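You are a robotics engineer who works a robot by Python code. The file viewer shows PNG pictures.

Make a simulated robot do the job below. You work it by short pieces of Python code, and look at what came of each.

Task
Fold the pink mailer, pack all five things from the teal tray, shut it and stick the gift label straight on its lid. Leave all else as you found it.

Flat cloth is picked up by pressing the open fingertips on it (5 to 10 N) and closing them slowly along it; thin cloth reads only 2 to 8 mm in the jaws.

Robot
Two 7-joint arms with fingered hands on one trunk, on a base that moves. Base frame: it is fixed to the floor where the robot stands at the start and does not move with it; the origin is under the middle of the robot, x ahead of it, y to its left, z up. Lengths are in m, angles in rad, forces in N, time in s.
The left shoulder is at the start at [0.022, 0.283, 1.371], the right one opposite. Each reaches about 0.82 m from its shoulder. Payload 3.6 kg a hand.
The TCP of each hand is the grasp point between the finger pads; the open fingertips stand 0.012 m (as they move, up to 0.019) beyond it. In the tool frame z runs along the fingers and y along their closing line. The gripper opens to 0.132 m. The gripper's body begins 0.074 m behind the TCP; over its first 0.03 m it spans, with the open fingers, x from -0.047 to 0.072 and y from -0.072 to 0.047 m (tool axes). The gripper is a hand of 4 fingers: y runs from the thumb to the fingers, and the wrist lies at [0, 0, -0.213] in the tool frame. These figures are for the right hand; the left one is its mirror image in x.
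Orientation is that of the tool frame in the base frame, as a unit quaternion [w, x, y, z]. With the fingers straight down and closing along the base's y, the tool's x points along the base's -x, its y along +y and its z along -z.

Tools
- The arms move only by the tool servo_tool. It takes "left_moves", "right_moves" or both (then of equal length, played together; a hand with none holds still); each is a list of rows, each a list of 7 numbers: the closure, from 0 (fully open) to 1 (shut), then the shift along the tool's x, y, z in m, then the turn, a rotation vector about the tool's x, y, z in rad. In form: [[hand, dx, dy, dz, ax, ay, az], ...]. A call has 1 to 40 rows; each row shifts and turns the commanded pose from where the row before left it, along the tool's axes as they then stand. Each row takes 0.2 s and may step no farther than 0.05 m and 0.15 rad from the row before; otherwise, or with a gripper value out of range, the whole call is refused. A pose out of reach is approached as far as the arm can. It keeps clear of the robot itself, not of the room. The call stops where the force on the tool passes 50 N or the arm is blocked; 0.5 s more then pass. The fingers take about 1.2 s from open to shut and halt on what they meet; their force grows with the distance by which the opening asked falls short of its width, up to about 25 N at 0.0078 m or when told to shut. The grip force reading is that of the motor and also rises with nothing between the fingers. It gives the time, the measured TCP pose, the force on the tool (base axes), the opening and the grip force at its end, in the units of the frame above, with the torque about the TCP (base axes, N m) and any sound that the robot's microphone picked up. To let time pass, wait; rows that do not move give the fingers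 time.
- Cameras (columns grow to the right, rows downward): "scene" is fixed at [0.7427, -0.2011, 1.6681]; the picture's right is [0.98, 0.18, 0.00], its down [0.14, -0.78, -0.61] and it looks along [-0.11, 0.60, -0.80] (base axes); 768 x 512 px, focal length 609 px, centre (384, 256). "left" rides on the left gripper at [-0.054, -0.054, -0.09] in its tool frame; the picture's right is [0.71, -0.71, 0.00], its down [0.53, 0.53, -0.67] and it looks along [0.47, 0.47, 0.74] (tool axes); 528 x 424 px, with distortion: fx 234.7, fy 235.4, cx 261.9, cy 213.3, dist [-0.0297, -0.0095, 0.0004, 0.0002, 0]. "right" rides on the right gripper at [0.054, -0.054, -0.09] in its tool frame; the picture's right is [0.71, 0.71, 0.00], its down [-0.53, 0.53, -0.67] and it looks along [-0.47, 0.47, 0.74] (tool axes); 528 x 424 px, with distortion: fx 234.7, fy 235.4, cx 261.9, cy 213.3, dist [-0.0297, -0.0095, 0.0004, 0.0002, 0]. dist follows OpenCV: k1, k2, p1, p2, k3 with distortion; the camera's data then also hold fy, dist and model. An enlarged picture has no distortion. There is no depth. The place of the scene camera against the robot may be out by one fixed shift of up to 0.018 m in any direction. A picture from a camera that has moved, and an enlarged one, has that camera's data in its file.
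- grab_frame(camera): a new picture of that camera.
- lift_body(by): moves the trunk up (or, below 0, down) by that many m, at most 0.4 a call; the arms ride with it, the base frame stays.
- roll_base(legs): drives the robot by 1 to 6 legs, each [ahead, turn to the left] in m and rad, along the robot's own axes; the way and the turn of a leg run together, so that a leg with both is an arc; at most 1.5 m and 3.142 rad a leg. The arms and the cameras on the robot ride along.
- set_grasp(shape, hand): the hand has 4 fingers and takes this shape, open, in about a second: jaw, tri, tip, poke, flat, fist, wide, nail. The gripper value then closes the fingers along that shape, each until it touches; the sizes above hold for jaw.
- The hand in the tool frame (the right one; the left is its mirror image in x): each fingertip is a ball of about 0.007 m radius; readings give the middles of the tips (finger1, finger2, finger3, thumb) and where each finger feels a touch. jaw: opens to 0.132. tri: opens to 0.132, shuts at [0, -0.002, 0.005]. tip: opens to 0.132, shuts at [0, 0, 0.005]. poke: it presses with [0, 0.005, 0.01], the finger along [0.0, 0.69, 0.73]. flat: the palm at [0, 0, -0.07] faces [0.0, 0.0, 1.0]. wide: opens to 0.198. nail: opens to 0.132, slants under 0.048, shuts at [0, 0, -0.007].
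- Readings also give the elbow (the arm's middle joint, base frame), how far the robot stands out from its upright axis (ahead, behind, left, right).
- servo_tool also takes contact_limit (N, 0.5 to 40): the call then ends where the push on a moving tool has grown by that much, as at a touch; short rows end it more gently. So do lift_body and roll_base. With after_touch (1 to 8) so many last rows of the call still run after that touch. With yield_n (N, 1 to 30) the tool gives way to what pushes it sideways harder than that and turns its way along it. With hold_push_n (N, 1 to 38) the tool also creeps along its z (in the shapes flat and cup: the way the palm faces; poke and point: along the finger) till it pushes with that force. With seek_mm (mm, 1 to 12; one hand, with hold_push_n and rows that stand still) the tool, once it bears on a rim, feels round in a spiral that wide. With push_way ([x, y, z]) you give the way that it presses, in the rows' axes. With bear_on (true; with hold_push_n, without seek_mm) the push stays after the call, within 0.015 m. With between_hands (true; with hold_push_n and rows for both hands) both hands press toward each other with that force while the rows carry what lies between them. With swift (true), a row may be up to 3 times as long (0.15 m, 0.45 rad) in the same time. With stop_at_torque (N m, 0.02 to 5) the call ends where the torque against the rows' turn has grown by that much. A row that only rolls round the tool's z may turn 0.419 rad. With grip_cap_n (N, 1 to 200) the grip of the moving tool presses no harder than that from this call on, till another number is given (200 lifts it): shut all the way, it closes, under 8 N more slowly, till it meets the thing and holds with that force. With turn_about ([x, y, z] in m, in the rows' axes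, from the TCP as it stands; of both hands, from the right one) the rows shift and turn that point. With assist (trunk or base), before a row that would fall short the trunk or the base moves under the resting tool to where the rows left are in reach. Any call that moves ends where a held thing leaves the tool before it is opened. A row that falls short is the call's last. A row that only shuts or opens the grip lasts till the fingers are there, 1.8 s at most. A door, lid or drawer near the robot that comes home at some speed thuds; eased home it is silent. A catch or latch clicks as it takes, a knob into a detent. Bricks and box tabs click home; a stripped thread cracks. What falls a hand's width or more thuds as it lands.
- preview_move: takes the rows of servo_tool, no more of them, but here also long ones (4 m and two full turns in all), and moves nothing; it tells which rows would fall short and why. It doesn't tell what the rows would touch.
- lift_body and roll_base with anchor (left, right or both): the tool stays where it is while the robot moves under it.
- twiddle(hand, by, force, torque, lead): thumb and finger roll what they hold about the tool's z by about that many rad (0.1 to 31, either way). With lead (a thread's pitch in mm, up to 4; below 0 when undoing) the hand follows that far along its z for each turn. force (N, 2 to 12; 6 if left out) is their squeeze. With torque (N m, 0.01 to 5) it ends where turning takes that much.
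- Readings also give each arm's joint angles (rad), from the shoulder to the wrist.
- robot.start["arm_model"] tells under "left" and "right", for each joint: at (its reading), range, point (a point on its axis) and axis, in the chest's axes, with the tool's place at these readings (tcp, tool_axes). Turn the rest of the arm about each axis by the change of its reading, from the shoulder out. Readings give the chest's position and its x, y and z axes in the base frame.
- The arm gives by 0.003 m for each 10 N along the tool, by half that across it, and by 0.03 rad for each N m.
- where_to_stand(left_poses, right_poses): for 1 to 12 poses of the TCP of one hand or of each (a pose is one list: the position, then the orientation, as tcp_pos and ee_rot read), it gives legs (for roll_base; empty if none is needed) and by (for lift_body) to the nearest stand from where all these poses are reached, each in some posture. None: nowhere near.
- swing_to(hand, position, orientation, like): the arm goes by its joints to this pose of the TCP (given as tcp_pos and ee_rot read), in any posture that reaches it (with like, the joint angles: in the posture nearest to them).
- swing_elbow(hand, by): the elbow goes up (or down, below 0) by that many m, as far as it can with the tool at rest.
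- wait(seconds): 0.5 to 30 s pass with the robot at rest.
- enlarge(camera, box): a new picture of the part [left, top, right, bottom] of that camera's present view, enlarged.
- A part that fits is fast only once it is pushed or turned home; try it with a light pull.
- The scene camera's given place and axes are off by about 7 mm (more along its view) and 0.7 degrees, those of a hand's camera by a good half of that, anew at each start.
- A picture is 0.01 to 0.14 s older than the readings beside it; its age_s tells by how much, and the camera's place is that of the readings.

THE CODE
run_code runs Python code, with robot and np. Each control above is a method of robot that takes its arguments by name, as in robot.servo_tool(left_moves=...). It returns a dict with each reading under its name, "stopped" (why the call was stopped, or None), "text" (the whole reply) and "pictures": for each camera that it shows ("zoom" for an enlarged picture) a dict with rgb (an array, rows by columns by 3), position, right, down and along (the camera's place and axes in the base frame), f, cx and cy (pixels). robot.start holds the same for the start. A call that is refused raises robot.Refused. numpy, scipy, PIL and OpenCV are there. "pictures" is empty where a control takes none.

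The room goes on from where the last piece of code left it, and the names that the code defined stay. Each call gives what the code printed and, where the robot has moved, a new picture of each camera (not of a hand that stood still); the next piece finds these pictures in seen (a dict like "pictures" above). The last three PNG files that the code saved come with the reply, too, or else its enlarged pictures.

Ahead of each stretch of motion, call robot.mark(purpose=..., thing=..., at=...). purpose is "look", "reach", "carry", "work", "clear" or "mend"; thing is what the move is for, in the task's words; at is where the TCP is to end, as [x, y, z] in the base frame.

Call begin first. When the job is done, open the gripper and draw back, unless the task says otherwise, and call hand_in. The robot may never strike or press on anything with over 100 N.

Request:
begin()

```text
The code runs in /workdir/runs/start0.
time: 0.0
left_tcp_pos: [0.3497, 0.3668, 0.9934]
left_ee_rot: [-0.001, 0.0, 1.0, 0.0]
left_ft_force: [-0.5, -0.2, 1.1]
left_torque: [-0.02, 0.0, 0.03]
left_finger_gap: 0.132
left_finger_force: 0.0
left_shape: jaw
left_fingertips: [[-0.0733, 0.0004, 0.0044], [0.0003, 0.0733, 0.0053], [0.0723, 0.0003, 0.0047], [-0.0012, -0.0735, 0.0046]]
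left_joint angles: [0.122, 0.562, -0.086, 2.002, 0.634, -1.998, 1.929]
left_elbow: [0.09, 0.4438, 1.1135]
right_tcp_pos: [0.4182, 0.0332, 1.1231]
right_ee_rot: [-0.001, 0.0, 1.0, 0.0]
right_ft_force: [0.7, 0.9, 0.0]
right_torque: [0.01, 0.01, 0.01]
right_finger_gap: 0.1319
right_finger_force: 0.2
right_shape: jaw
right_fingertips: [[0.0726, 0.0005, 0.0055], [0.0009, 0.0721, 0.0054], [-0.0717, -0.0004, 0.005], [0.0003, -0.073, 0.005]]
right_joint angles: [1.269, 0.178, -1.033, 1.429, 1.206, -1.77, -0.19]
right_elbow: [0.3351, -0.2435, 1.2924]
trunk travel left (down, up): [-0.646, 0.029]
robot x, y, heading: [-0.0014, -0.0003, 0.004]
stands out: [0.498, 0.25, 0.517, 0.346]
chest position: [0.0008, 0.0002, 1.3702]
chest axes: [[1.0, 0.0, -0.001], [0.0, 1.0, 0.0], [0.001, 0.0, 1.0]]
at 0 s; pictures: scene, right, left
```

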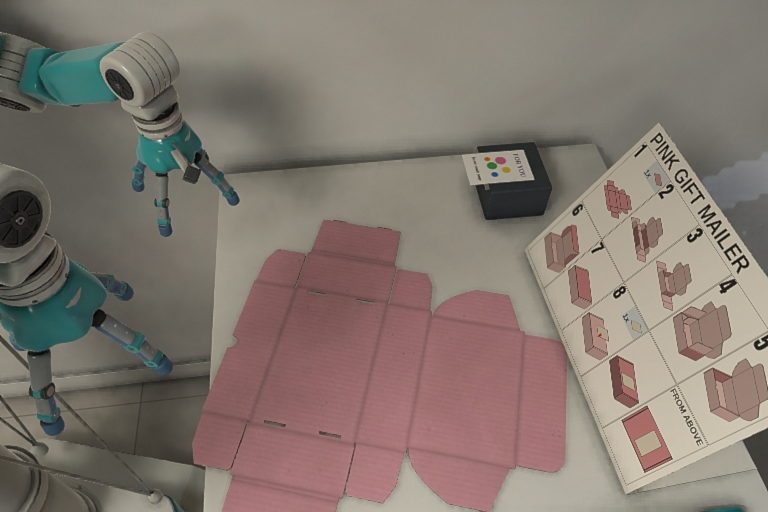

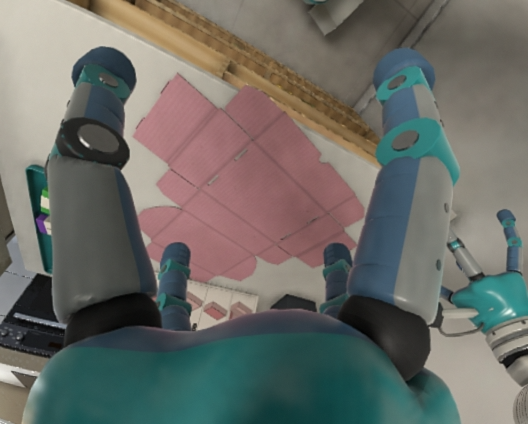

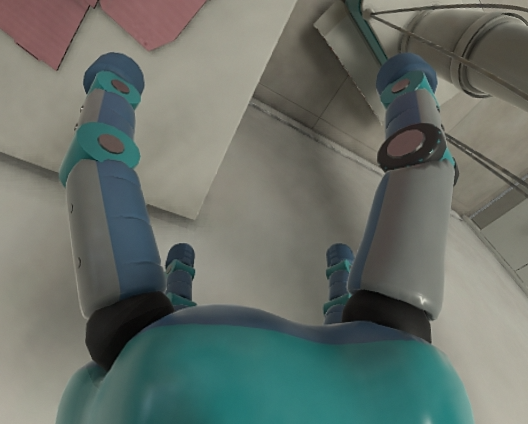

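```python
import numpy as np, cv2
from PIL import Image
print(robot.start.keys())
for k,v in robot.start['pictures'].items():
    print(k,{a:(b if a!='rgb' else b.shape) for a,b in v.items()})
print(robot.start['arm_model'])
r=robot.enlarge(camera='scene',box=[520,110,768,330])
r=robot.enlarge(camera='scene',box=[560,270,768,500])
r=robot.enlarge(camera='scene',box=[440,120,580,230])
```

```text
dict_keys(['stopped', 'text', 'time', 'left_tcp_pos', 'left_ee_rot', 'left_ft_force', 'left_torque', 'left_finger_gap', 'left_finger_force', 'left_shape', 'left_fingertips', 'left_joint angles', 'left_elbow', 'right_tcp_pos', 'right_ee_rot', 'right_ft_force', 'right_torque', 'right_finger_gap', 'right_finger_force', 'right_shape', 'right_fingertips', 'right_joint angles', 'right_elbow', 'trunk travel left (down, up)', 'robot x, y, heading', 'stands out', 'chest position', 'chest axes', 'pictures', 'arm_model'])
scene {'position': array([ 0.7427, -0.2011,  1.6681]), 'right': array([0.9845, 0.1753, 0.    ]), 'down': array([ 0.1394, -0.7832, -0.6059]), 'along': array([-0.1062,  0.5966, -0.7955]), 'f': 609.3, 'cx': 384.0, 'cy': 256.0, 'age_s': 0.049, 'rgb': (512, 768, 3)}
right {'position': array([ 0.3633, -0.0207,  1.2145]), 'right': array([-0.7067,  0.7075,  0.0009]), 'down': array([0.5281, 0.5267, 0.6661]), 'along': array([ 0.4708,  0.4713, -0.7458]), 'f': 234.7, 'cx': 261.9, 'cy': 213.3, 'fy': 235.4, 'dist': array([-0.0297, -0.0095,  0.0004,  0.0002,  0.    ]), 'model': 'radial', 'age_s': 0.034, 'rgb': (424, 528, 3)}
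left {'position': array([0.4027, 0.3104, 1.084 ]), 'right': array([-7.072e-01, -7.071e-01, -2.000e-04]), 'down': array([-0.5264,  0.5262,  0.6679]), 'along': array([-0.472 ,  0.4725, -0.7442]), 'f': 234.7, 'cx': 261.9, 'cy': 213.3, 'fy': 235.4, 'dist': array([-0.0297, -0.0095,  0.0004,  0.0002,  0.    ]), 'model': 'radial', 'age_s': 0.037, 'rgb': (424, 528, 3)}
{'left': {'at': [0.12217, 0.56287, -0.08552, 2.00102, 0.63408, -1.99805, 1.92911], 'range': [[-1.15192, 2.96706], [-0.40143, 2.56563], [-2.56563, 2.56563], [0.03491, 2.51327], [-2.86234, 2.86234], [-2.00713, 2.00713], [-3.00197, 3.00197]], 'point': [[0.019, 0.2145, 0.0015], [0.0214, 0.2825, 0.0017], [0.0325, 0.3322, -0.0768], [0.0872, 0.4452, -0.258], [0.1809, 0.4284, -0.2411], [0.3478, 0.3658, -0.1599], [0.3478, 0.3658, -0.2149]], 'axis': [[0.0002, -0.9553, -0.2956], [0.9925, -0.036, 0.1171], [-0.1183, -0.5315, 0.8388], [-0.0528, -0.8402, -0.5398], [-0.8519, 0.32, -0.4146], [-0.3512, -0.9363, -0.0008], [-0.0007, -0.0007, 1.0]], 'slides': [False, False, False, False, False, False, False], 'tcp': [0.3479, 0.3659, -0.3728], 'tool_axes': [[-1.0, 0.0006, -0.0007], [0.0006, 1.0, 0.0007], [0.0007, 0.0007, -1.0]]}, 'right': {'at': [1.26851, 0.17767, -1.03271, 1.42995, 1.20602, -1.77029, -0.18972], 'range': [[-1.15192, 2.96706], [-0.40143, 2.56563], [-2.56563, 2.56563], [0.03491, 2.51327], [-2.86234, 2.86234], [-2.00713, 2.00713], [-3.00197, 3.00197]], 'point': [[0.019, -0.2146, 0.0015], [0.0381, -0.2785, 0.015], [0.1269, -0.2758, -0.0147], [0.3354, -0.2411, -0.0769], [0.3796, -0.1555, -0.0688], [0.4157, 0.033, -0.03], [0.4158, 0.033, -0.085]], 'axis': [[-0.0002, -0.9554, 0.2955], [-0.297, -0.2821, -0.9123], [0.9478, 0.0293, -0.3176], [0.3146, -0.2492, 0.9159], [0.1848, 0.9626, 0.1984], [0.982, -0.1887, 0.0007], [0.0007,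 0.0, -1.0]], 'slides': [False, False, False, False, False, False, False], 'tcp': [0.4159, 0.033, -0.2429], 'tool_axes': [[-1.0, 0.0002, -0.0007], [0.0002, 1.0, 0.0], [0.0007, 0.0, -1.0]]}}
at 0 s; pictures: 002_zoom.png, 003_zoom.png, 004_zoom.png
```

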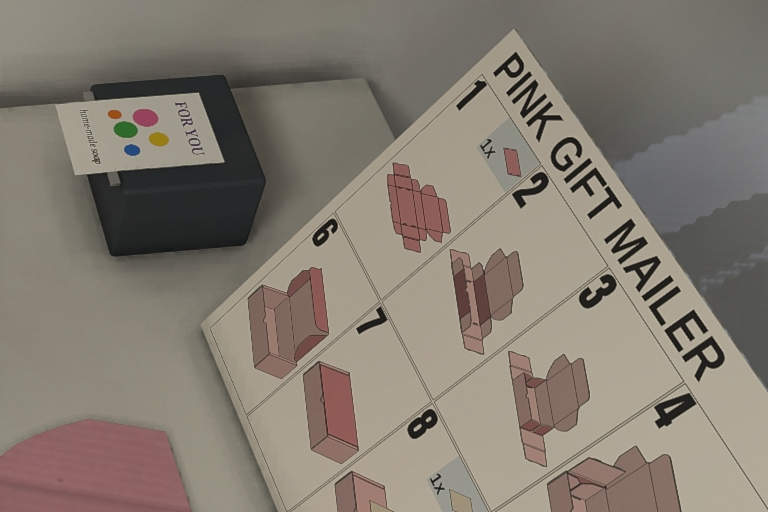

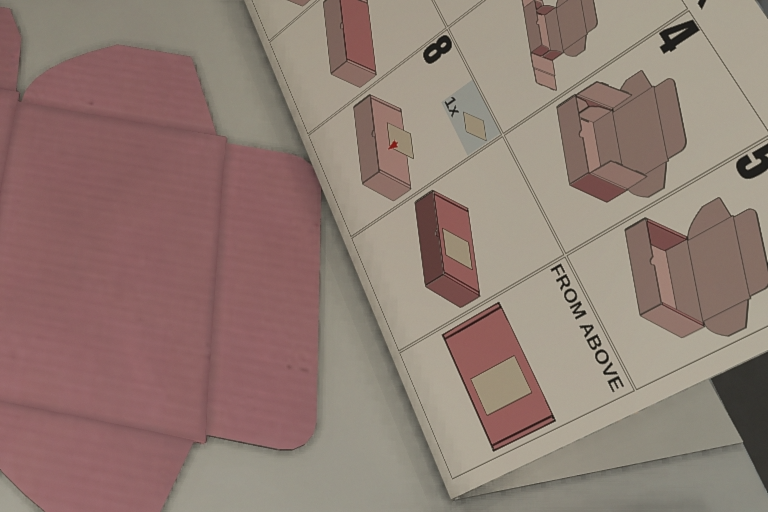

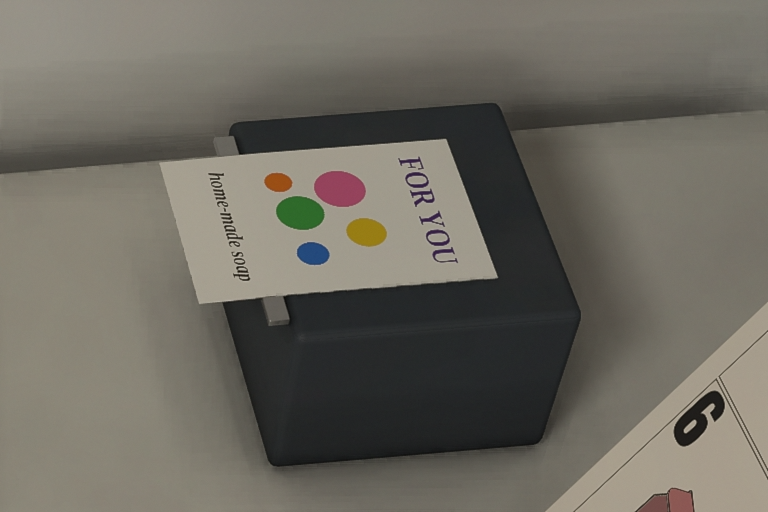

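```python
def zoom(cam,box):
    return robot.enlarge(camera=cam,box=box)['pictures']['zoom']
boxes={1:[585,170,660,225],2:[612,210,687,268],3:[635,252,715,315],4:[660,292,755,370],5:[690,350,768,430],6:[525,218,600,278],7:[545,258,620,315],8:[560,305,645,365],9:[585,350,665,412],10:[600,400,700,478]}
tiles=[]
for k,b in boxes.items():
    z=zoom('scene',b)
    im=Image.fromarray(z['rgb'])
    print(k,im.size)
    im=im.rotate(70,expand=True,resample=Image.BICUBIC)
    w,h=im.size
    im=im.crop((w//2-330,h//2-280,w//2+330,h//2+280))
    tiles.append(im)
def sheet(ts,n,name):
    W,H=ts[0].size
    S=Image.new('RGB',(W*n,H*((len(ts)+n-1)//n)))
    for i,t in enumerate(ts): S.paste(t,((i%n)*W,(i//n)*H))
    S.save(name)
sheet(tiles[:4],2,'c1.png');sheet(tiles[4:8],2,'c2.png');sheet(tiles[8:],2,'c3.png')
```

```text
1 (768, 512)
2 (768, 512)
3 (768, 512)
4 (768, 512)
5 (768, 512)
6 (768, 512)
7 (768, 512)
8 (768, 512)
9 (768, 512)
10 (768, 512)
at 0 s; pictures: c1.png, c2.png, c3.png
```

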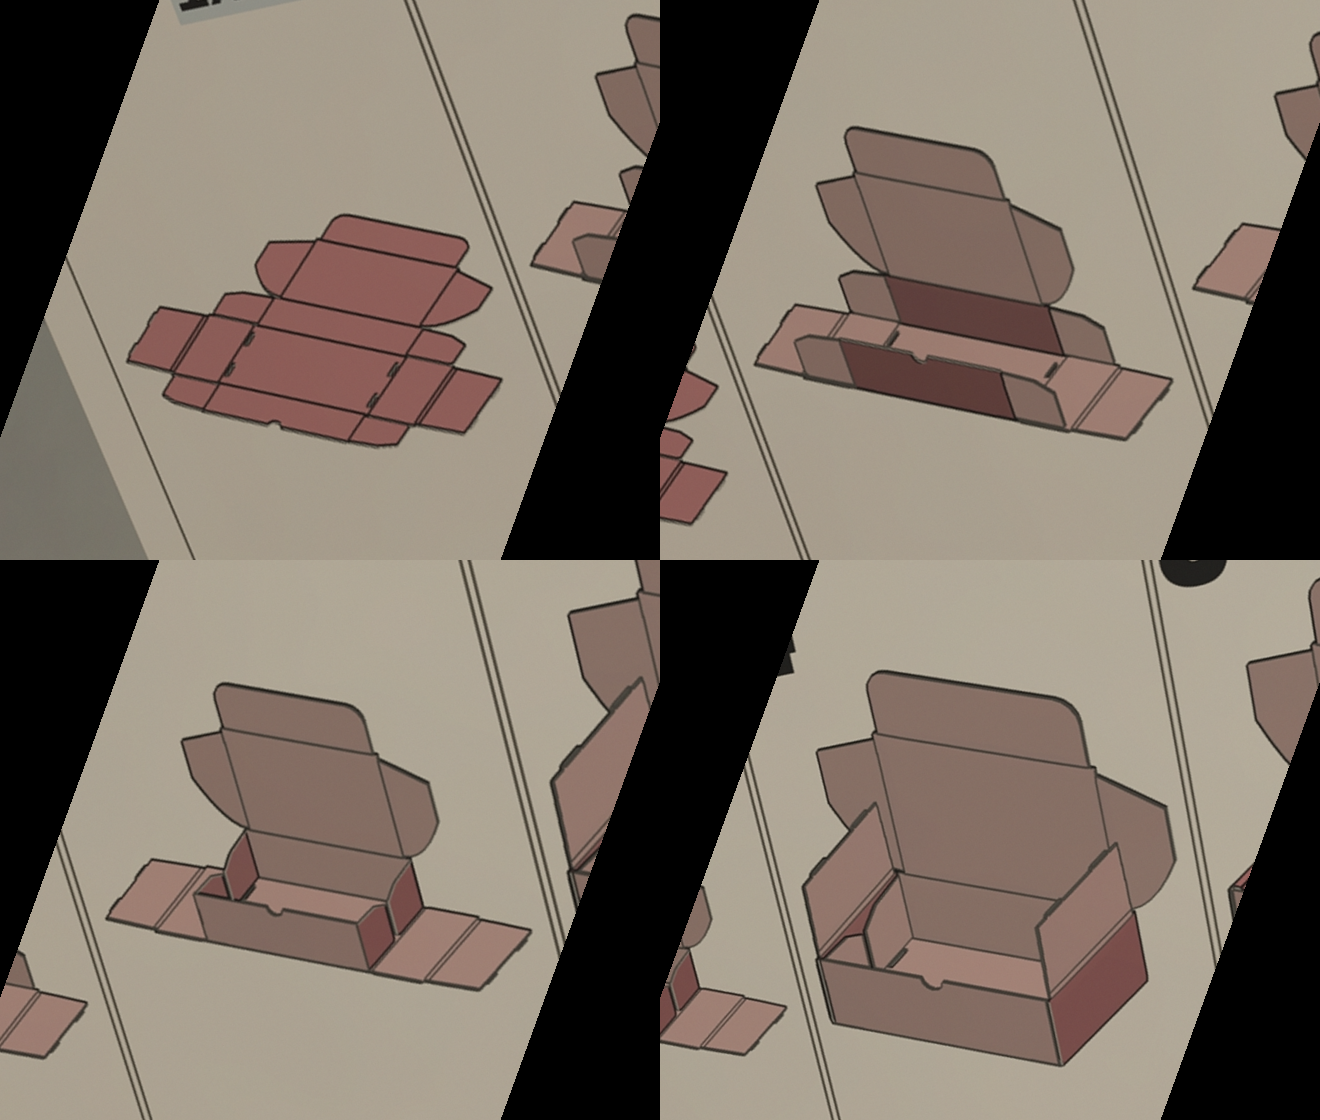

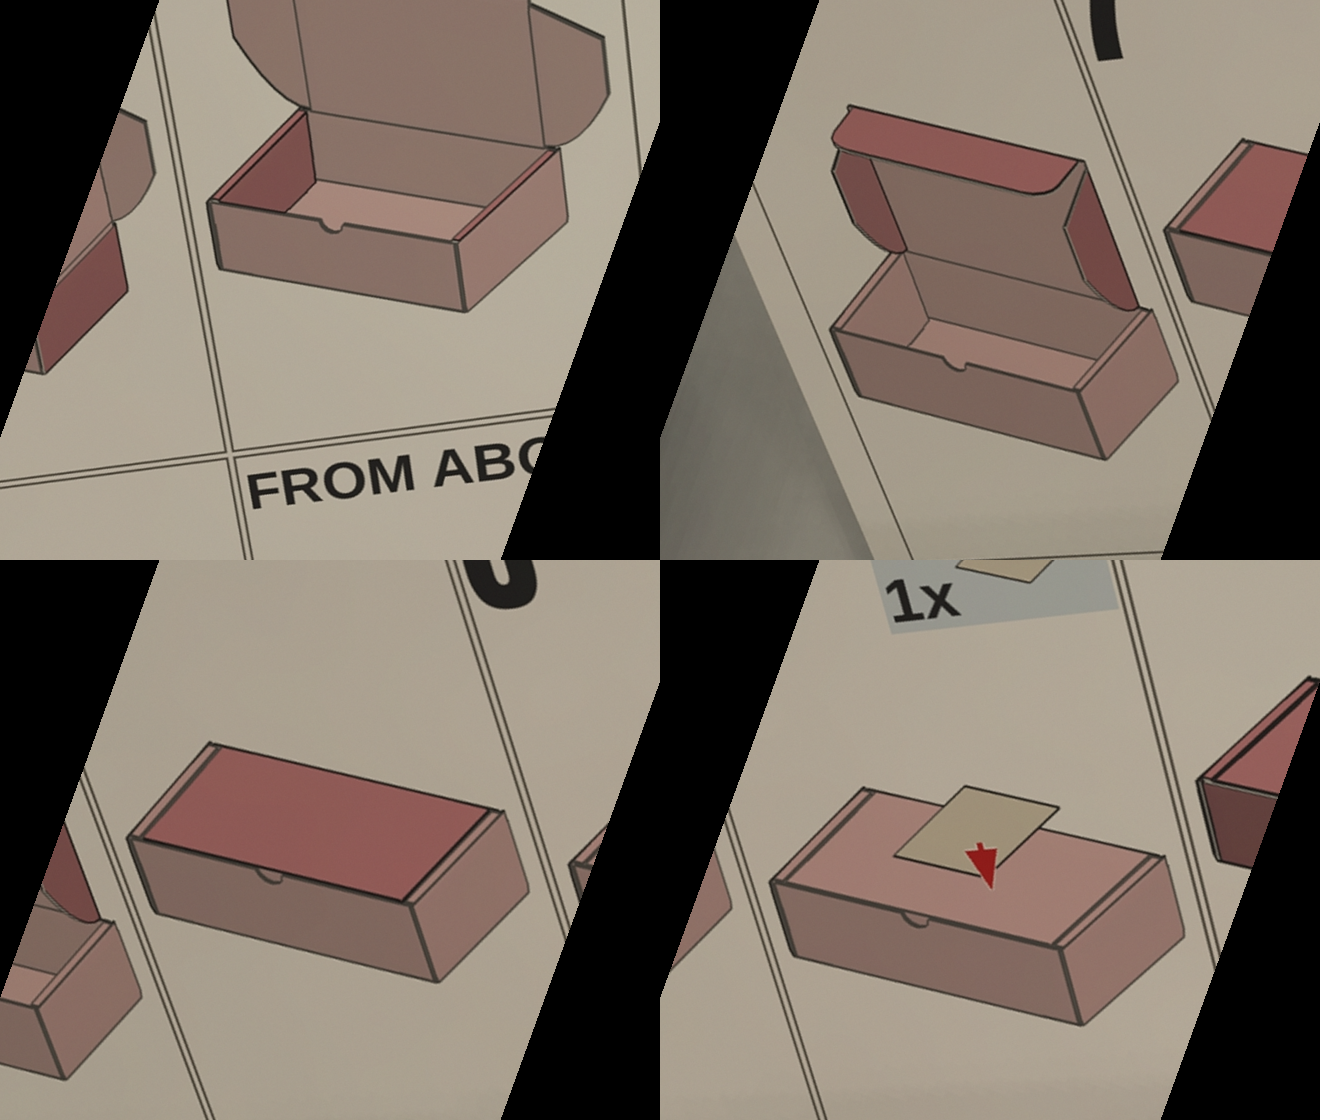

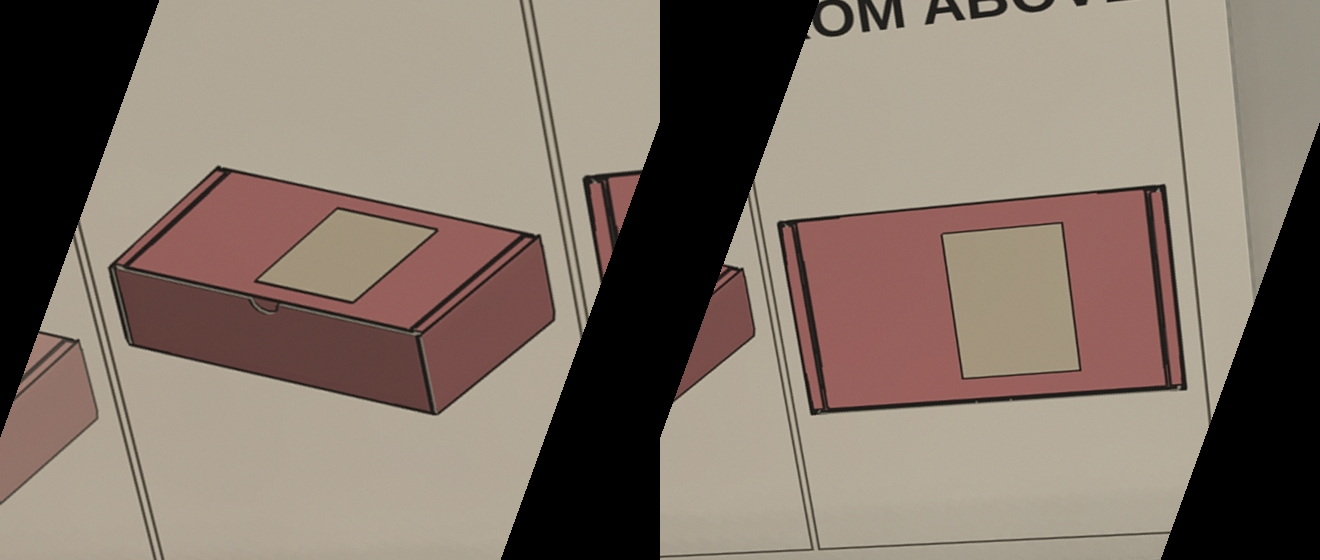

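```python
z1=zoom('right',[0,0,264,212]); z2=zoom('right',[110,50,380,300]); z3=zoom('right',[0,130,160,380])
print({a:(b if a!='rgb' else b.shape) for a,b in z2.items()})
```

```text
{'position': array([ 0.3633, -0.0207,  1.2145]), 'right': array([-0.7067,  0.7075,  0.0009]), 'down': array([0.5281, 0.5267, 0.6661]), 'along': array([ 0.4708,  0.4713, -0.7458]), 'f': 387.0, 'cx': 293.9, 'cy': 279.4, 'age_s': 0.034, 'rgb': (425, 528, 3)}
at 0 s; pictures: 015_zoom.png, 016_zoom.png, 017_zoom.png
```

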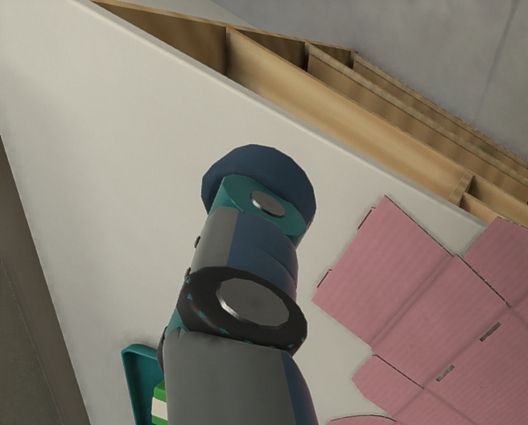

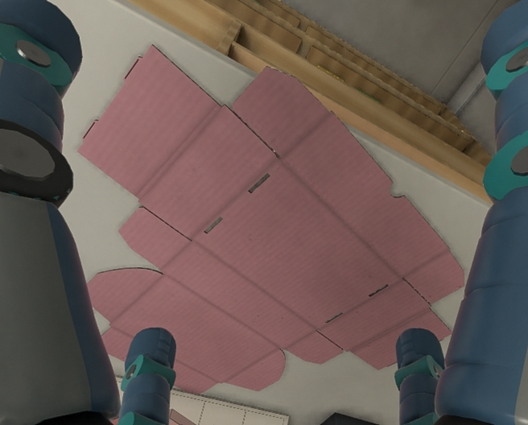

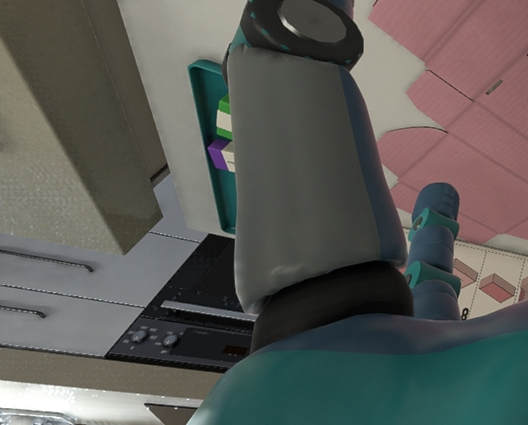

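```python
s1=zoom('scene',[180,200,420,360]); s2=zoom('scene',[180,352,420,512]); s3=zoom('scene',[380,270,620,512])
print({a:(b if a!='rgb' else b.shape) for a,b in s3.items()})
```

```text
{'position': array([ 0.7427, -0.2011,  1.6681]), 'right': array([0.9845, 0.1753, 0.    ]), 'down': array([ 0.1394, -0.7832, -0.6059]), 'along': array([-0.1062,  0.5966, -0.7955]), 'f': 1289.1, 'cx': 138.6, 'cy': -29.6, 'age_s': 0.049, 'rgb': (512, 768, 3)}
at 0 s; pictures: 018_zoom.png, 019_zoom.png, 020_zoom.png
```

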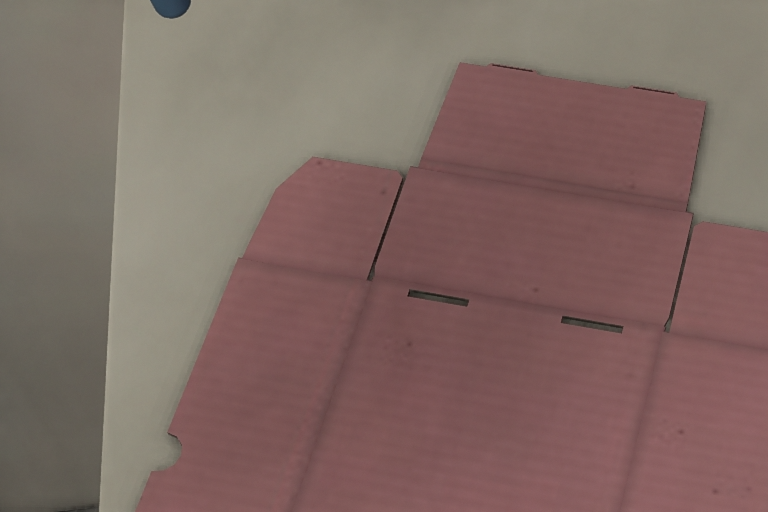

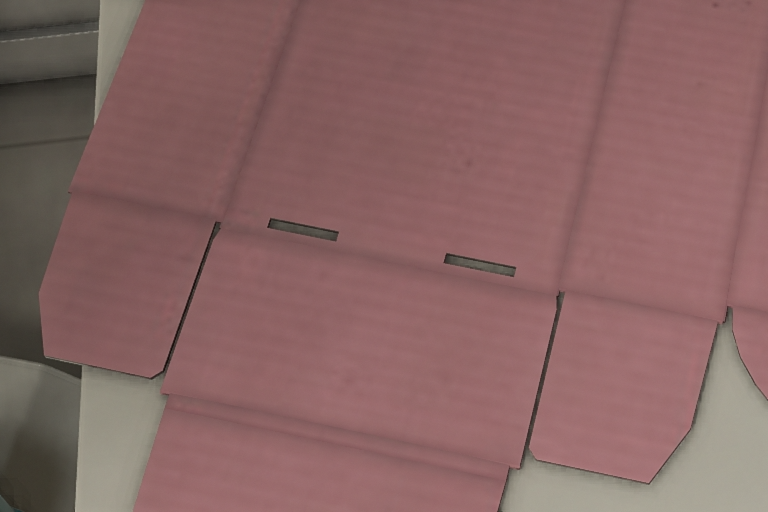

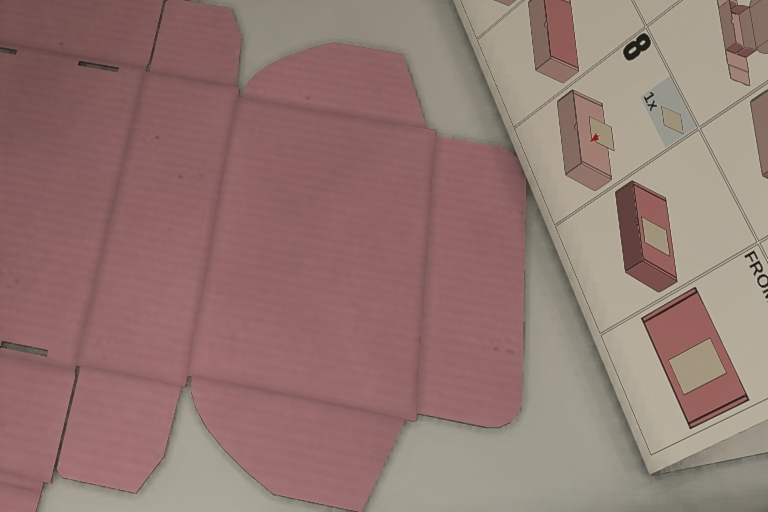

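```python
np.set_printoptions(precision=4,suppress=True,linewidth=150)
def ray(c,u,v):
    if 'dist' in c and c.get('dist') is not None:
        K=np.array([[c['f'],0,c['cx']],[0,c.get('fy',c['f']),c['cy']],[0,0,1]])
        p=cv2.undistortPoints(np.array([[[u,v]]],float),K,np.array(c['dist'],float))[0,0]
        x,y=p
    else:
        x,y=(u-c['cx'])/c['f'],(v-c['cy'])/c['f']
    d=np.array(c['right'])*x+np.array(c['down'])*y+np.array(c['along'])
    return np.array(c['position']),d/np.linalg.norm(d)
def onz(c,u,v,z):
    o,d=ray(c,u,v); return o+d*(z-o[2])/d[2]
def tri(*obs):
    A=np.zeros((3,3));b=np.zeros(3);rs=[]
    for c,u,v in obs:
        o,d=ray(c,u,v);M=np.eye(3)-np.outer(d,d);A+=M;b+=M@o;rs.append((o,M))
    p=np.linalg.solve(A,b)
    return p,[round(float(np.linalg.norm(M@(p-o))),4) for o,M in rs]
def proj(c,P):
    P=np.atleast_2d(P)-c['position']
    x=P@c['right'];y=P@c['down'];z=P@c['along']
    x=x/z;y=y/z
    if c.get('dist') is not None:
        k1,k2,p1,p2,k3=c['dist'];r2=x*x+y*y;s=1+k1*r2+k2*r2*r2
        x,y=x*s+2*p1*x*y+p2*(r2+2*x*x),y*s+p1*(r2+2*y*y)+2*p2*x*y
    return np.c_[c['cx']+c['f']*x,c['cy']+c.get('fy',c['f'])*y]
print(tri((s1,438,298),(z2,378,290)))
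print(tri((s1,592,324),(z2,334,319)))
print(tri((s2,303,229),(z2,259,184)))
print(tri((s2,480,265),(z2,213,226)))
l1=zoom('left',[0,0,264,212])
def ortho(c,z,x0,x1,y0,y1,res=0.001):
    xs=np.arange(x1,x0,-res); ys=np.arange(y1,y0,-res)
    X,Y=np.meshgrid(xs,ys,indexing='ij')
    P=np.c_[X.ravel(),Y.ravel(),np.full(X.size,z)]
    uv=proj(c,P).astype(np.float32)
    return cv2.remap(c['rgb'],uv[:,0].reshape(X.shape),uv[:,1].reshape(X.shape),cv2.INTER_CUBIC)
```

```text
(array([0.538 , 0.3242, 0.8313]), [0.0062, 0.0062])
(array([0.6185, 0.3231, 0.8325]), [0.0049, 0.0049])
(array([0.5316, 0.0976, 0.8373]), [0.0031, 0.0031])
(array([0.6119, 0.0964, 0.8341]), [0.0032, 0.0032])
at 0 s; pictures: 021_zoom.png
```

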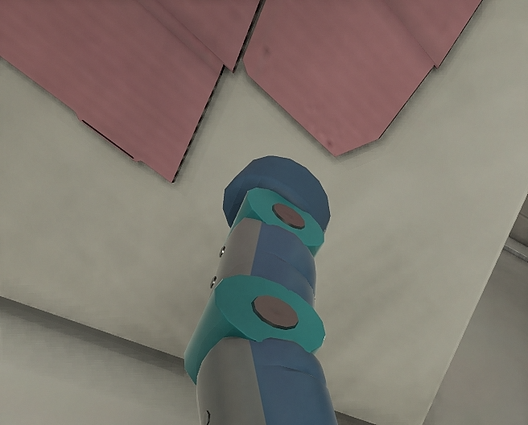

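```python
S0=robot.start['pictures']
def grid(im,x0,x1,y0,y1,res,step=0.05):
    im=im.copy()
    for x in np.arange(np.ceil(x0/step)*step,x1,step):
        r=int(round((x1-x)/res)); cv2.line(im,(0,r),(12,r),(255,255,0),1); cv2.putText(im,'%.2f'%x,(14,r+4),0,0.4,(255,255,0),1)
        for y in np.arange(np.ceil(y0/step)*step,y1,step):
            cc=int(round((y1-y)/res)); cv2.drawMarker(im,(cc,r),(255,255,0),cv2.MARKER_CROSS,5,1)
    for y in np.arange(np.ceil(y0/step)*step,y1,step):
        cc=int(round((y1-y)/res)); cv2.putText(im,'%.2f'%y,(cc-14,12),0,0.4,(255,255,0),1)
    return im
def top(c,z,B,res=0.001,name='t.png',step=0.05):
    im=grid(ortho(c,z,*B,res),*B,res,step); Image.fromarray(im).save(name); return im
B=(0.35,1.2,-0.45,0.75)
top(S0['scene'],0.83,B,name='t1.png');top(S0['right'],0.83,B,name='t2.png');top(S0['left'],0.83,B,name='t3.png');
```

```text
at 0 s; pictures: t1.png, t2.png, t3.png
```

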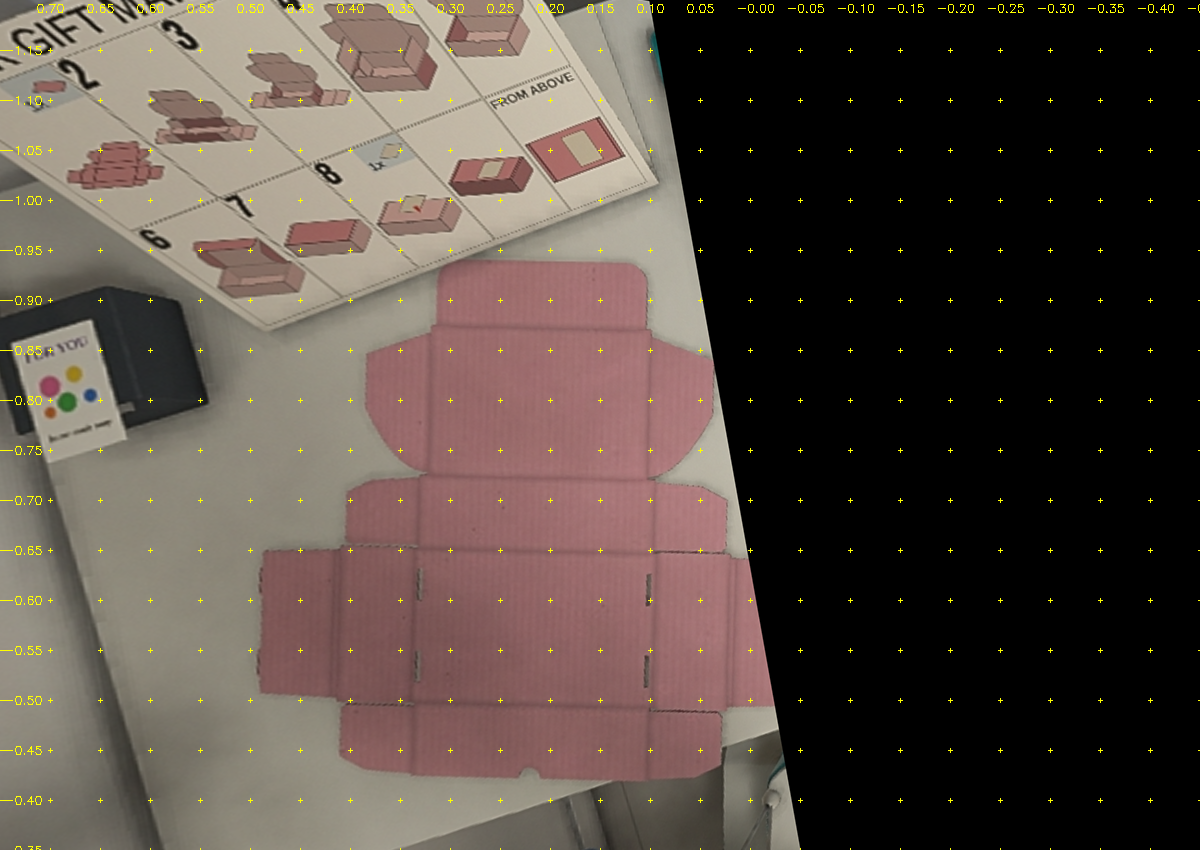

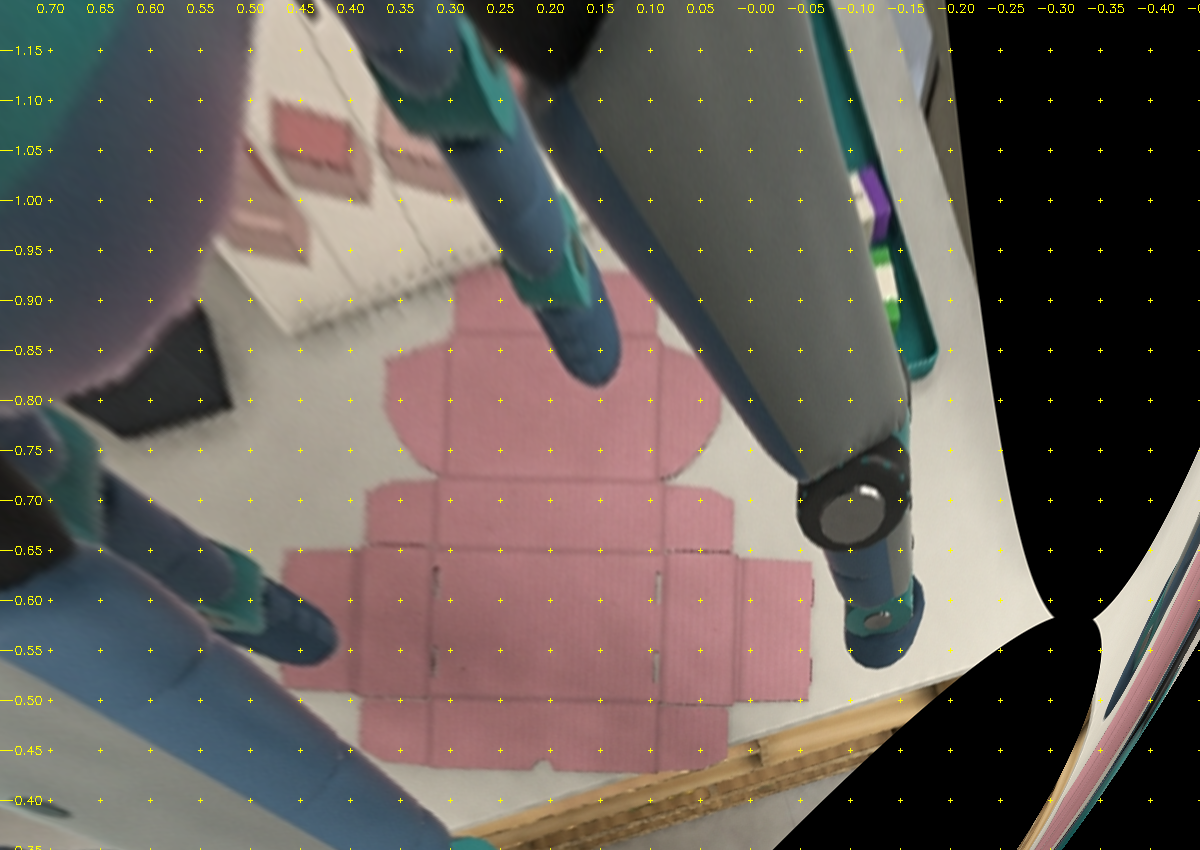

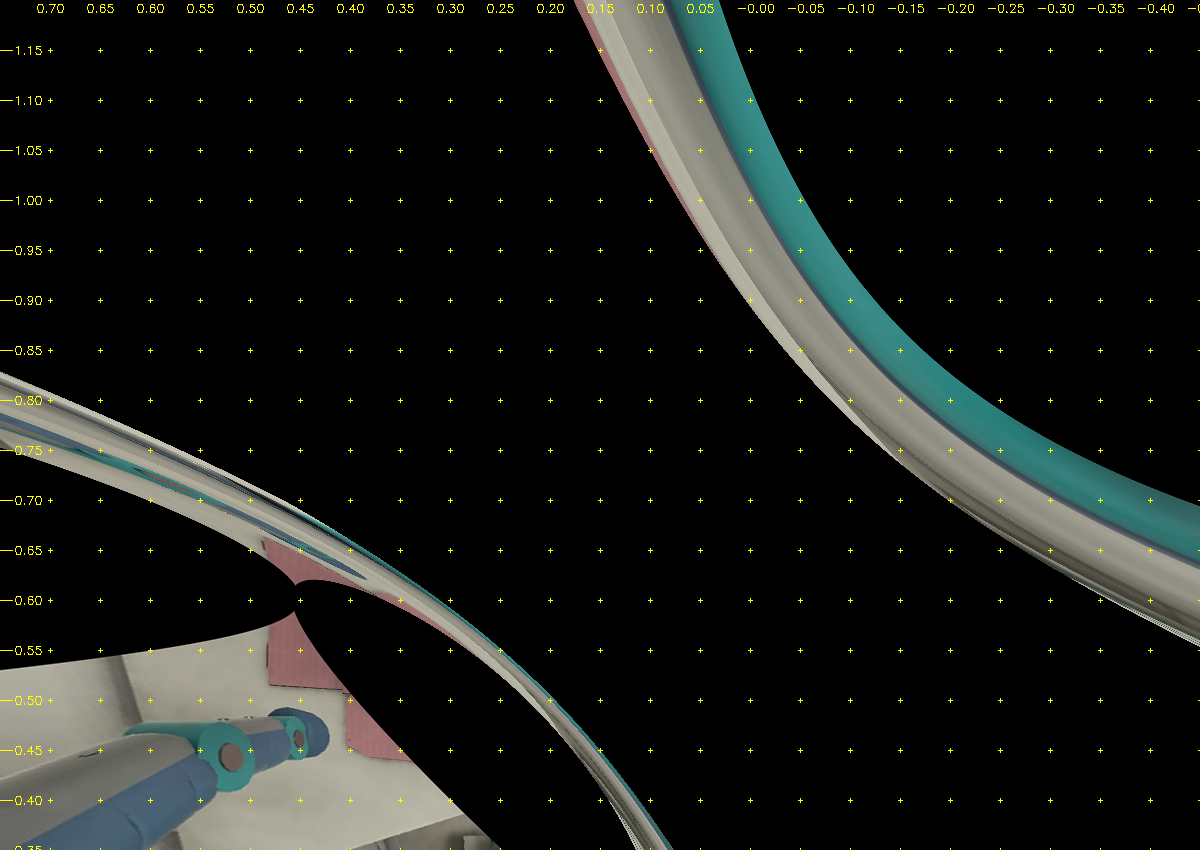

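```python
import time
a=zoom('scene',[110,80,260,245]); b=zoom('scene',[0,250,200,450]); c=zoom('left',[0,0,100,80])
```

```text
at 0 s; pictures: 022_zoom.png, 023_zoom.png, 024_zoom.png
```

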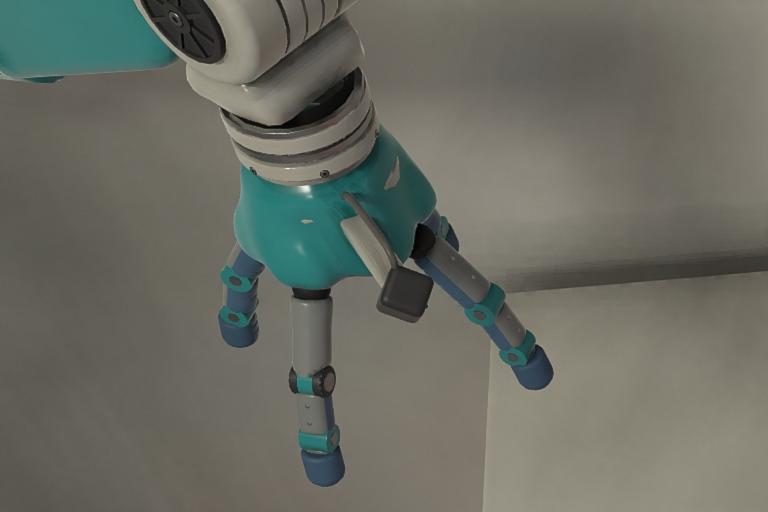

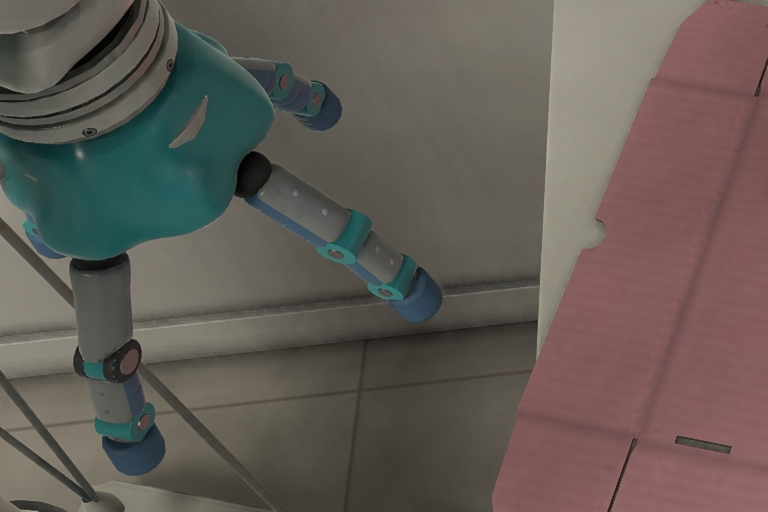

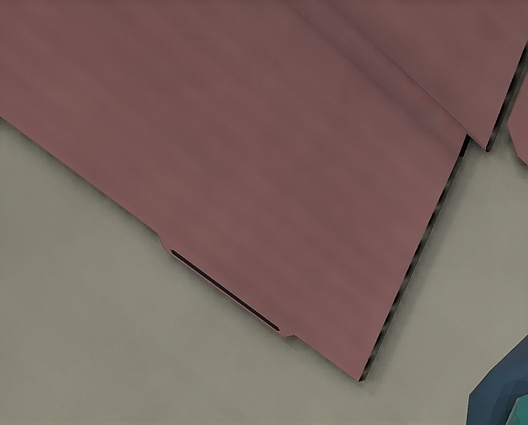

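```python
from scipy.spatial.transform import Rotation as Rot, Slerp
def q2R(q): return Rot.from_quat([q[1],q[2],q[3],q[0]]).as_matrix()
def R2q(R):
    q=Rot.from_matrix(R).as_quat(); return [float(q[3]),float(q[0]),float(q[1]),float(q[2])]
def rot(ax,deg):
    ax={'x':[1,0,0],'y':[0,1,0],'z':[0,0,1]}.get(ax,ax) if isinstance(ax,str) else ax
    ax=np.array(ax,float); return Rot.from_rotvec(ax/np.linalg.norm(ax)*np.radians(deg)).as_matrix()
DOWN=np.diag([-1.,1,-1])
def pose(p,R=DOWN): return [float(x) for x in p]+R2q(R)
def wts(l=None,r=None):
    k={}
    if l: k['left_poses']=l
    if r: k['right_poses']=r
    try: return robot.where_to_stand(**k)['text']
    except Exception as e: return repr(e)
for p in [(0.42,0.21,.83),(0.575,0.21,.83),(0.575,-0.06,.83),(0.69,0.02,.83),(0.8,0.04,.83),(0.95,-0.1,.85),(1.1,-0.05,.85)]:
    print('R',p,wts(r=[pose(p)]))
for p in [(0.575,0.21,.83),(0.575,0.49,.83),(0.8,0.38,.83),(0.9,0.31,.83)]:
    print('L',p,wts(l=[pose(p)]))
print(wts(l=[pose(p) for p in [(0.575,0.21,.83),(0.575,0.49,.83),(0.8,0.38,.83),(0.45,0.3,0.83),(0.55,0.25,1.0)]],r=[pose(p) for p in [(0.42,0.21,.83),(0.575,0.21,.83),(0.575,-0.06,.83),(0.69,0.02,.83),(0.55,0.15,1.0)]]))
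```

```text
R (0.42, 0.21, 0.83) legs: [[0.0, 1.107], [0.1677, 0.0], [0.0, -1.107]]
by: -0.2
R (0.575, 0.21, 0.83) legs: [[0.0, 0.785], [0.2121, 0.0], [0.0, -0.524]]
by: -0.2
R (0.575, -0.06, 0.83) legs: [[0.15, 0.0]]
by: -0.2
R (0.69, 0.02, 0.83) legs: [[0.0, 0.785], [0.2121, 0.0], [0.0, -0.524]]
by: -0.2
R (0.8, 0.04, 0.83) legs: [[0.075, 0.0], [0.0, 1.047]]
by: -0.3
R (0.95, -0.1, 0.85) legs: [[0.0, -0.785], [0.3182, 0.0], [0.0, 2.356]]
by: -0.2
R (1.1, -0.05, 0.85) legs: None
by: None
L (0.575, 0.21, 0.83) legs: [[0.15, 0.0]]
by: -0.1
L (0.575, 0.49, 0.83) legs: [[0.15, 0.0]]
by: -0.2
L (0.8, 0.38, 0.83) legs: [[0.0, 0.464], [0.1677, 0.0], [0.0, -1.511]]
by: -0.2
L (0.9, 0.31, 0.83) legs: [[0.0, 0.464], [0.1677, 0.0], [0.0, -1.511]]
by: -0.3
legs: None
by: None
at 0 s; pictures: scene
```

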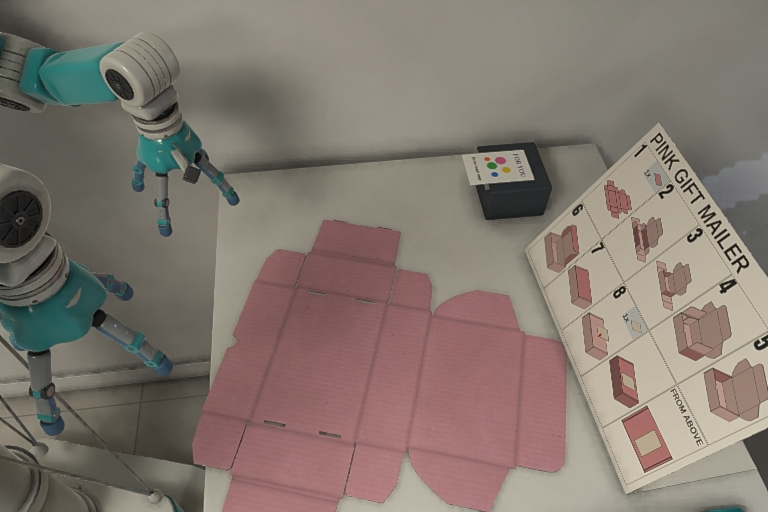

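```python
from scipy.optimize import least_squares
AM=robot.start['arm_model']
def _rv(a,t):
    K=np.array([[0,-a[2],a[1]],[a[2],0,-a[0]],[-a[1],a[0],0]]);return np.eye(3)+np.sin(t)*K+(1-np.cos(t))*K@K
AMn={h:dict(at=np.array(m['at']),rng=np.array(m['range']),pt=np.array(m['point']),ax=np.array(m['axis'])/np.linalg.norm(m['axis'],axis=1)[:,None],tcp=np.array(m['tcp']),R=np.array(m['tool_axes']).T) for h,m in AM.items()}
def fk(h,q,full=False):
    m=AMn[h];R=np.eye(3);t=np.zeros(3);pts=[];axs=[]
    for i in range(7):
        pts.append(R@m['pt'][i]+t);axs.append(R@m['ax'][i])
        Ri=_rv(m['ax'][i],q[i]-m['at'][i]);t=t+R@(m['pt'][i]-Ri@m['pt'][i]);R=R@Ri
    p=R@m['tcp']+t;Rt=R@m['R']
    return (p,Rt,np.array(pts),np.array(axs)) if full else (p,Rt)
def ik(h,p,R,q0,it=80,marg=0.03):
    m=AMn[h];q=np.array(q0,float);lo=m['rng'][:,0]+marg;hi=m['rng'][:,1]-marg;q=np.clip(q,lo,hi)
    for k in range(it):
        pp,RR,pts,axs=fk(h,q,True)
        e=np.r_[p-pp,0.25*Rot.from_matrix(R@RR.T).as_rotvec()]
        if np.linalg.norm(e)<2e-4:break
        J=np.r_[np.cross(axs,pp-pts).T,0.25*axs.T]
        act=np.ones(7)
        for _ in range(3):
            Ja=J*act;dq=Ja.T@np.linalg.solve(Ja@Ja.T+1e-4*np.eye(6),e)
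            bad=((q<=lo+1e-6)&(dq<0))|((q>=hi-1e-6)&(dq>0))
            if not bad.any():break
            act[bad]=0
        s=np.abs(dq).max()
        if s>0.3:dq*=0.3/s
        q=np.clip(q+dq,lo,hi)
    return q,np.linalg.norm(e)
for h in ('left','right'):
    p,R,pts,axs=fk(h,robot.start[h+'_joint angles'],True);print(h,p+robot.start['chest position'],robot.start[h+'_tcp_pos'])
    print(np.linalg.norm(pts[3]-pts[1]),np.linalg.norm(pts[5]-pts[3]))
a=zoom('left',[250,0,528,220]); b=zoom('right',[150,0,528,220]); c=zoom('scene',[0,330,270,512])
```

```text
left [0.3486 0.3655 0.9974] [0.3497, 0.3668, 0.9934]
0.31344061785266847 0.28955194646736343
right [0.4171 0.033  1.1273] [0.4182, 0.0332, 1.1231]
0.31341930211415775 0.28944517630704897
at 0 s; pictures: 038_zoom.png, 039_zoom.png, 040_zoom.png
```

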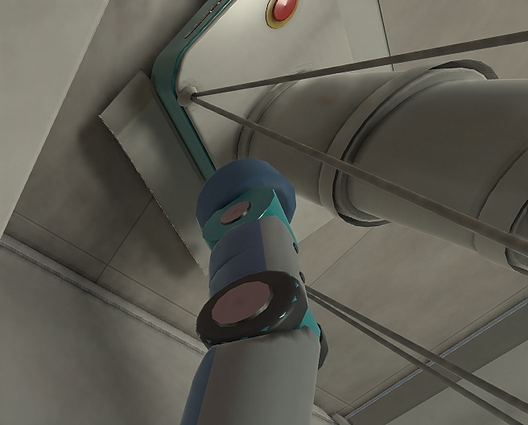

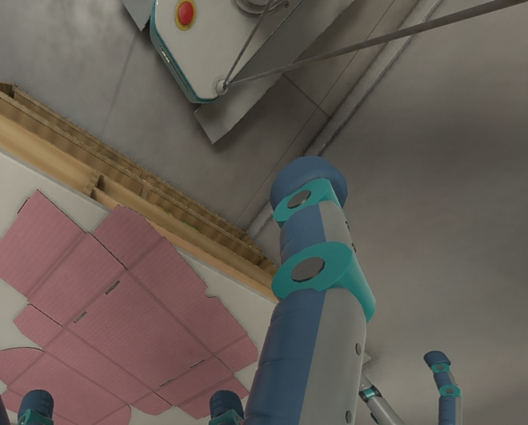

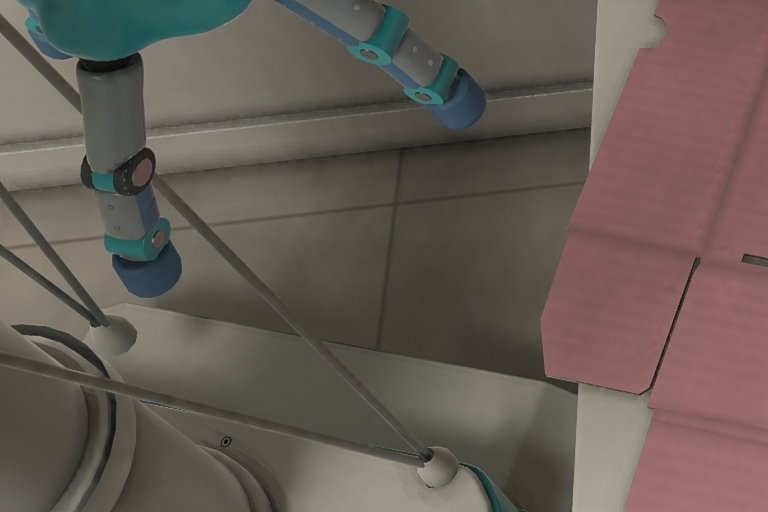

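```python
print('fender FL',tri((a,100,116),(b,214,143)))
print('ball FL',tri((a,187,96),(b,222,86),(c,437,466)))
print('fender FR?',onz(b,138,30,0.2), onz(a,208,275,0.2))
# baseboard bottom on the floor
for cam,pts in ((c,[(0,184),(590,128),(400,149)]),(a,[(3,243),(195,344)]),(b,[(251,236),(330,118),(440,0)])):
    for u,v in pts:
        p=onz(cam,u,v,0.0);print(p, p[:2]@np.array([-0.3,0.954]))
sc=S0['scene']
print('table corner',tri((sc,220,175),(S0['left'],195,219)))
for u,v in [(220,175),(204,510),(594,144),(400,159)]: print(onz(sc,u,v,0.82))
for u,v in [(195,219),(298,0),(0,153)]: print(onz(S0['left'],u,v,0.82))
```

```text
fender FL (array([0.2436, 0.2151, 0.0709]), [0.0039, 0.0039])
ball FL (array([0.179 , 0.1026, 0.2525]), [0.0115, 0.0051, 0.0117])
fender FR? [ 0.2589 -0.1213  0.2   ] [-0.1697  0.22    0.2   ]
[-0.498   0.3469  0.    ] 0.48037945998833015
[0.0851 0.5156 0.    ] 0.46633188498748257
[-0.1041  0.4573  0.    ] 0.4674434122163916
[0.2043 0.5731 0.    ] 0.48542373396857325
[-0.498   0.3418  0.    ] 0.47549933665105815
[0.3016 0.6068 0.    ] 0.4883581324098935
[-0.0809  0.4498  0.    ] 0.45341690800145446
[-0.3875  0.4092  0.    ] 0.5066871422691558
table corner (array([0.3321, 0.4845, 0.9087]), [0.0063, 0.0063])
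[0.2804 0.5741 0.82  ]
[ 0.4684 -0.0244  0.82  ]
[0.9999 0.7919 0.82  ]
[0.6183 0.6796 0.82  ]
[0.3002 0.5597 0.82  ]
[0.3854 0.2845 0.82  ]
[0.5504 0.6444 0.82  ]
at 0 s; pictures: none, as the robot has not moved
```

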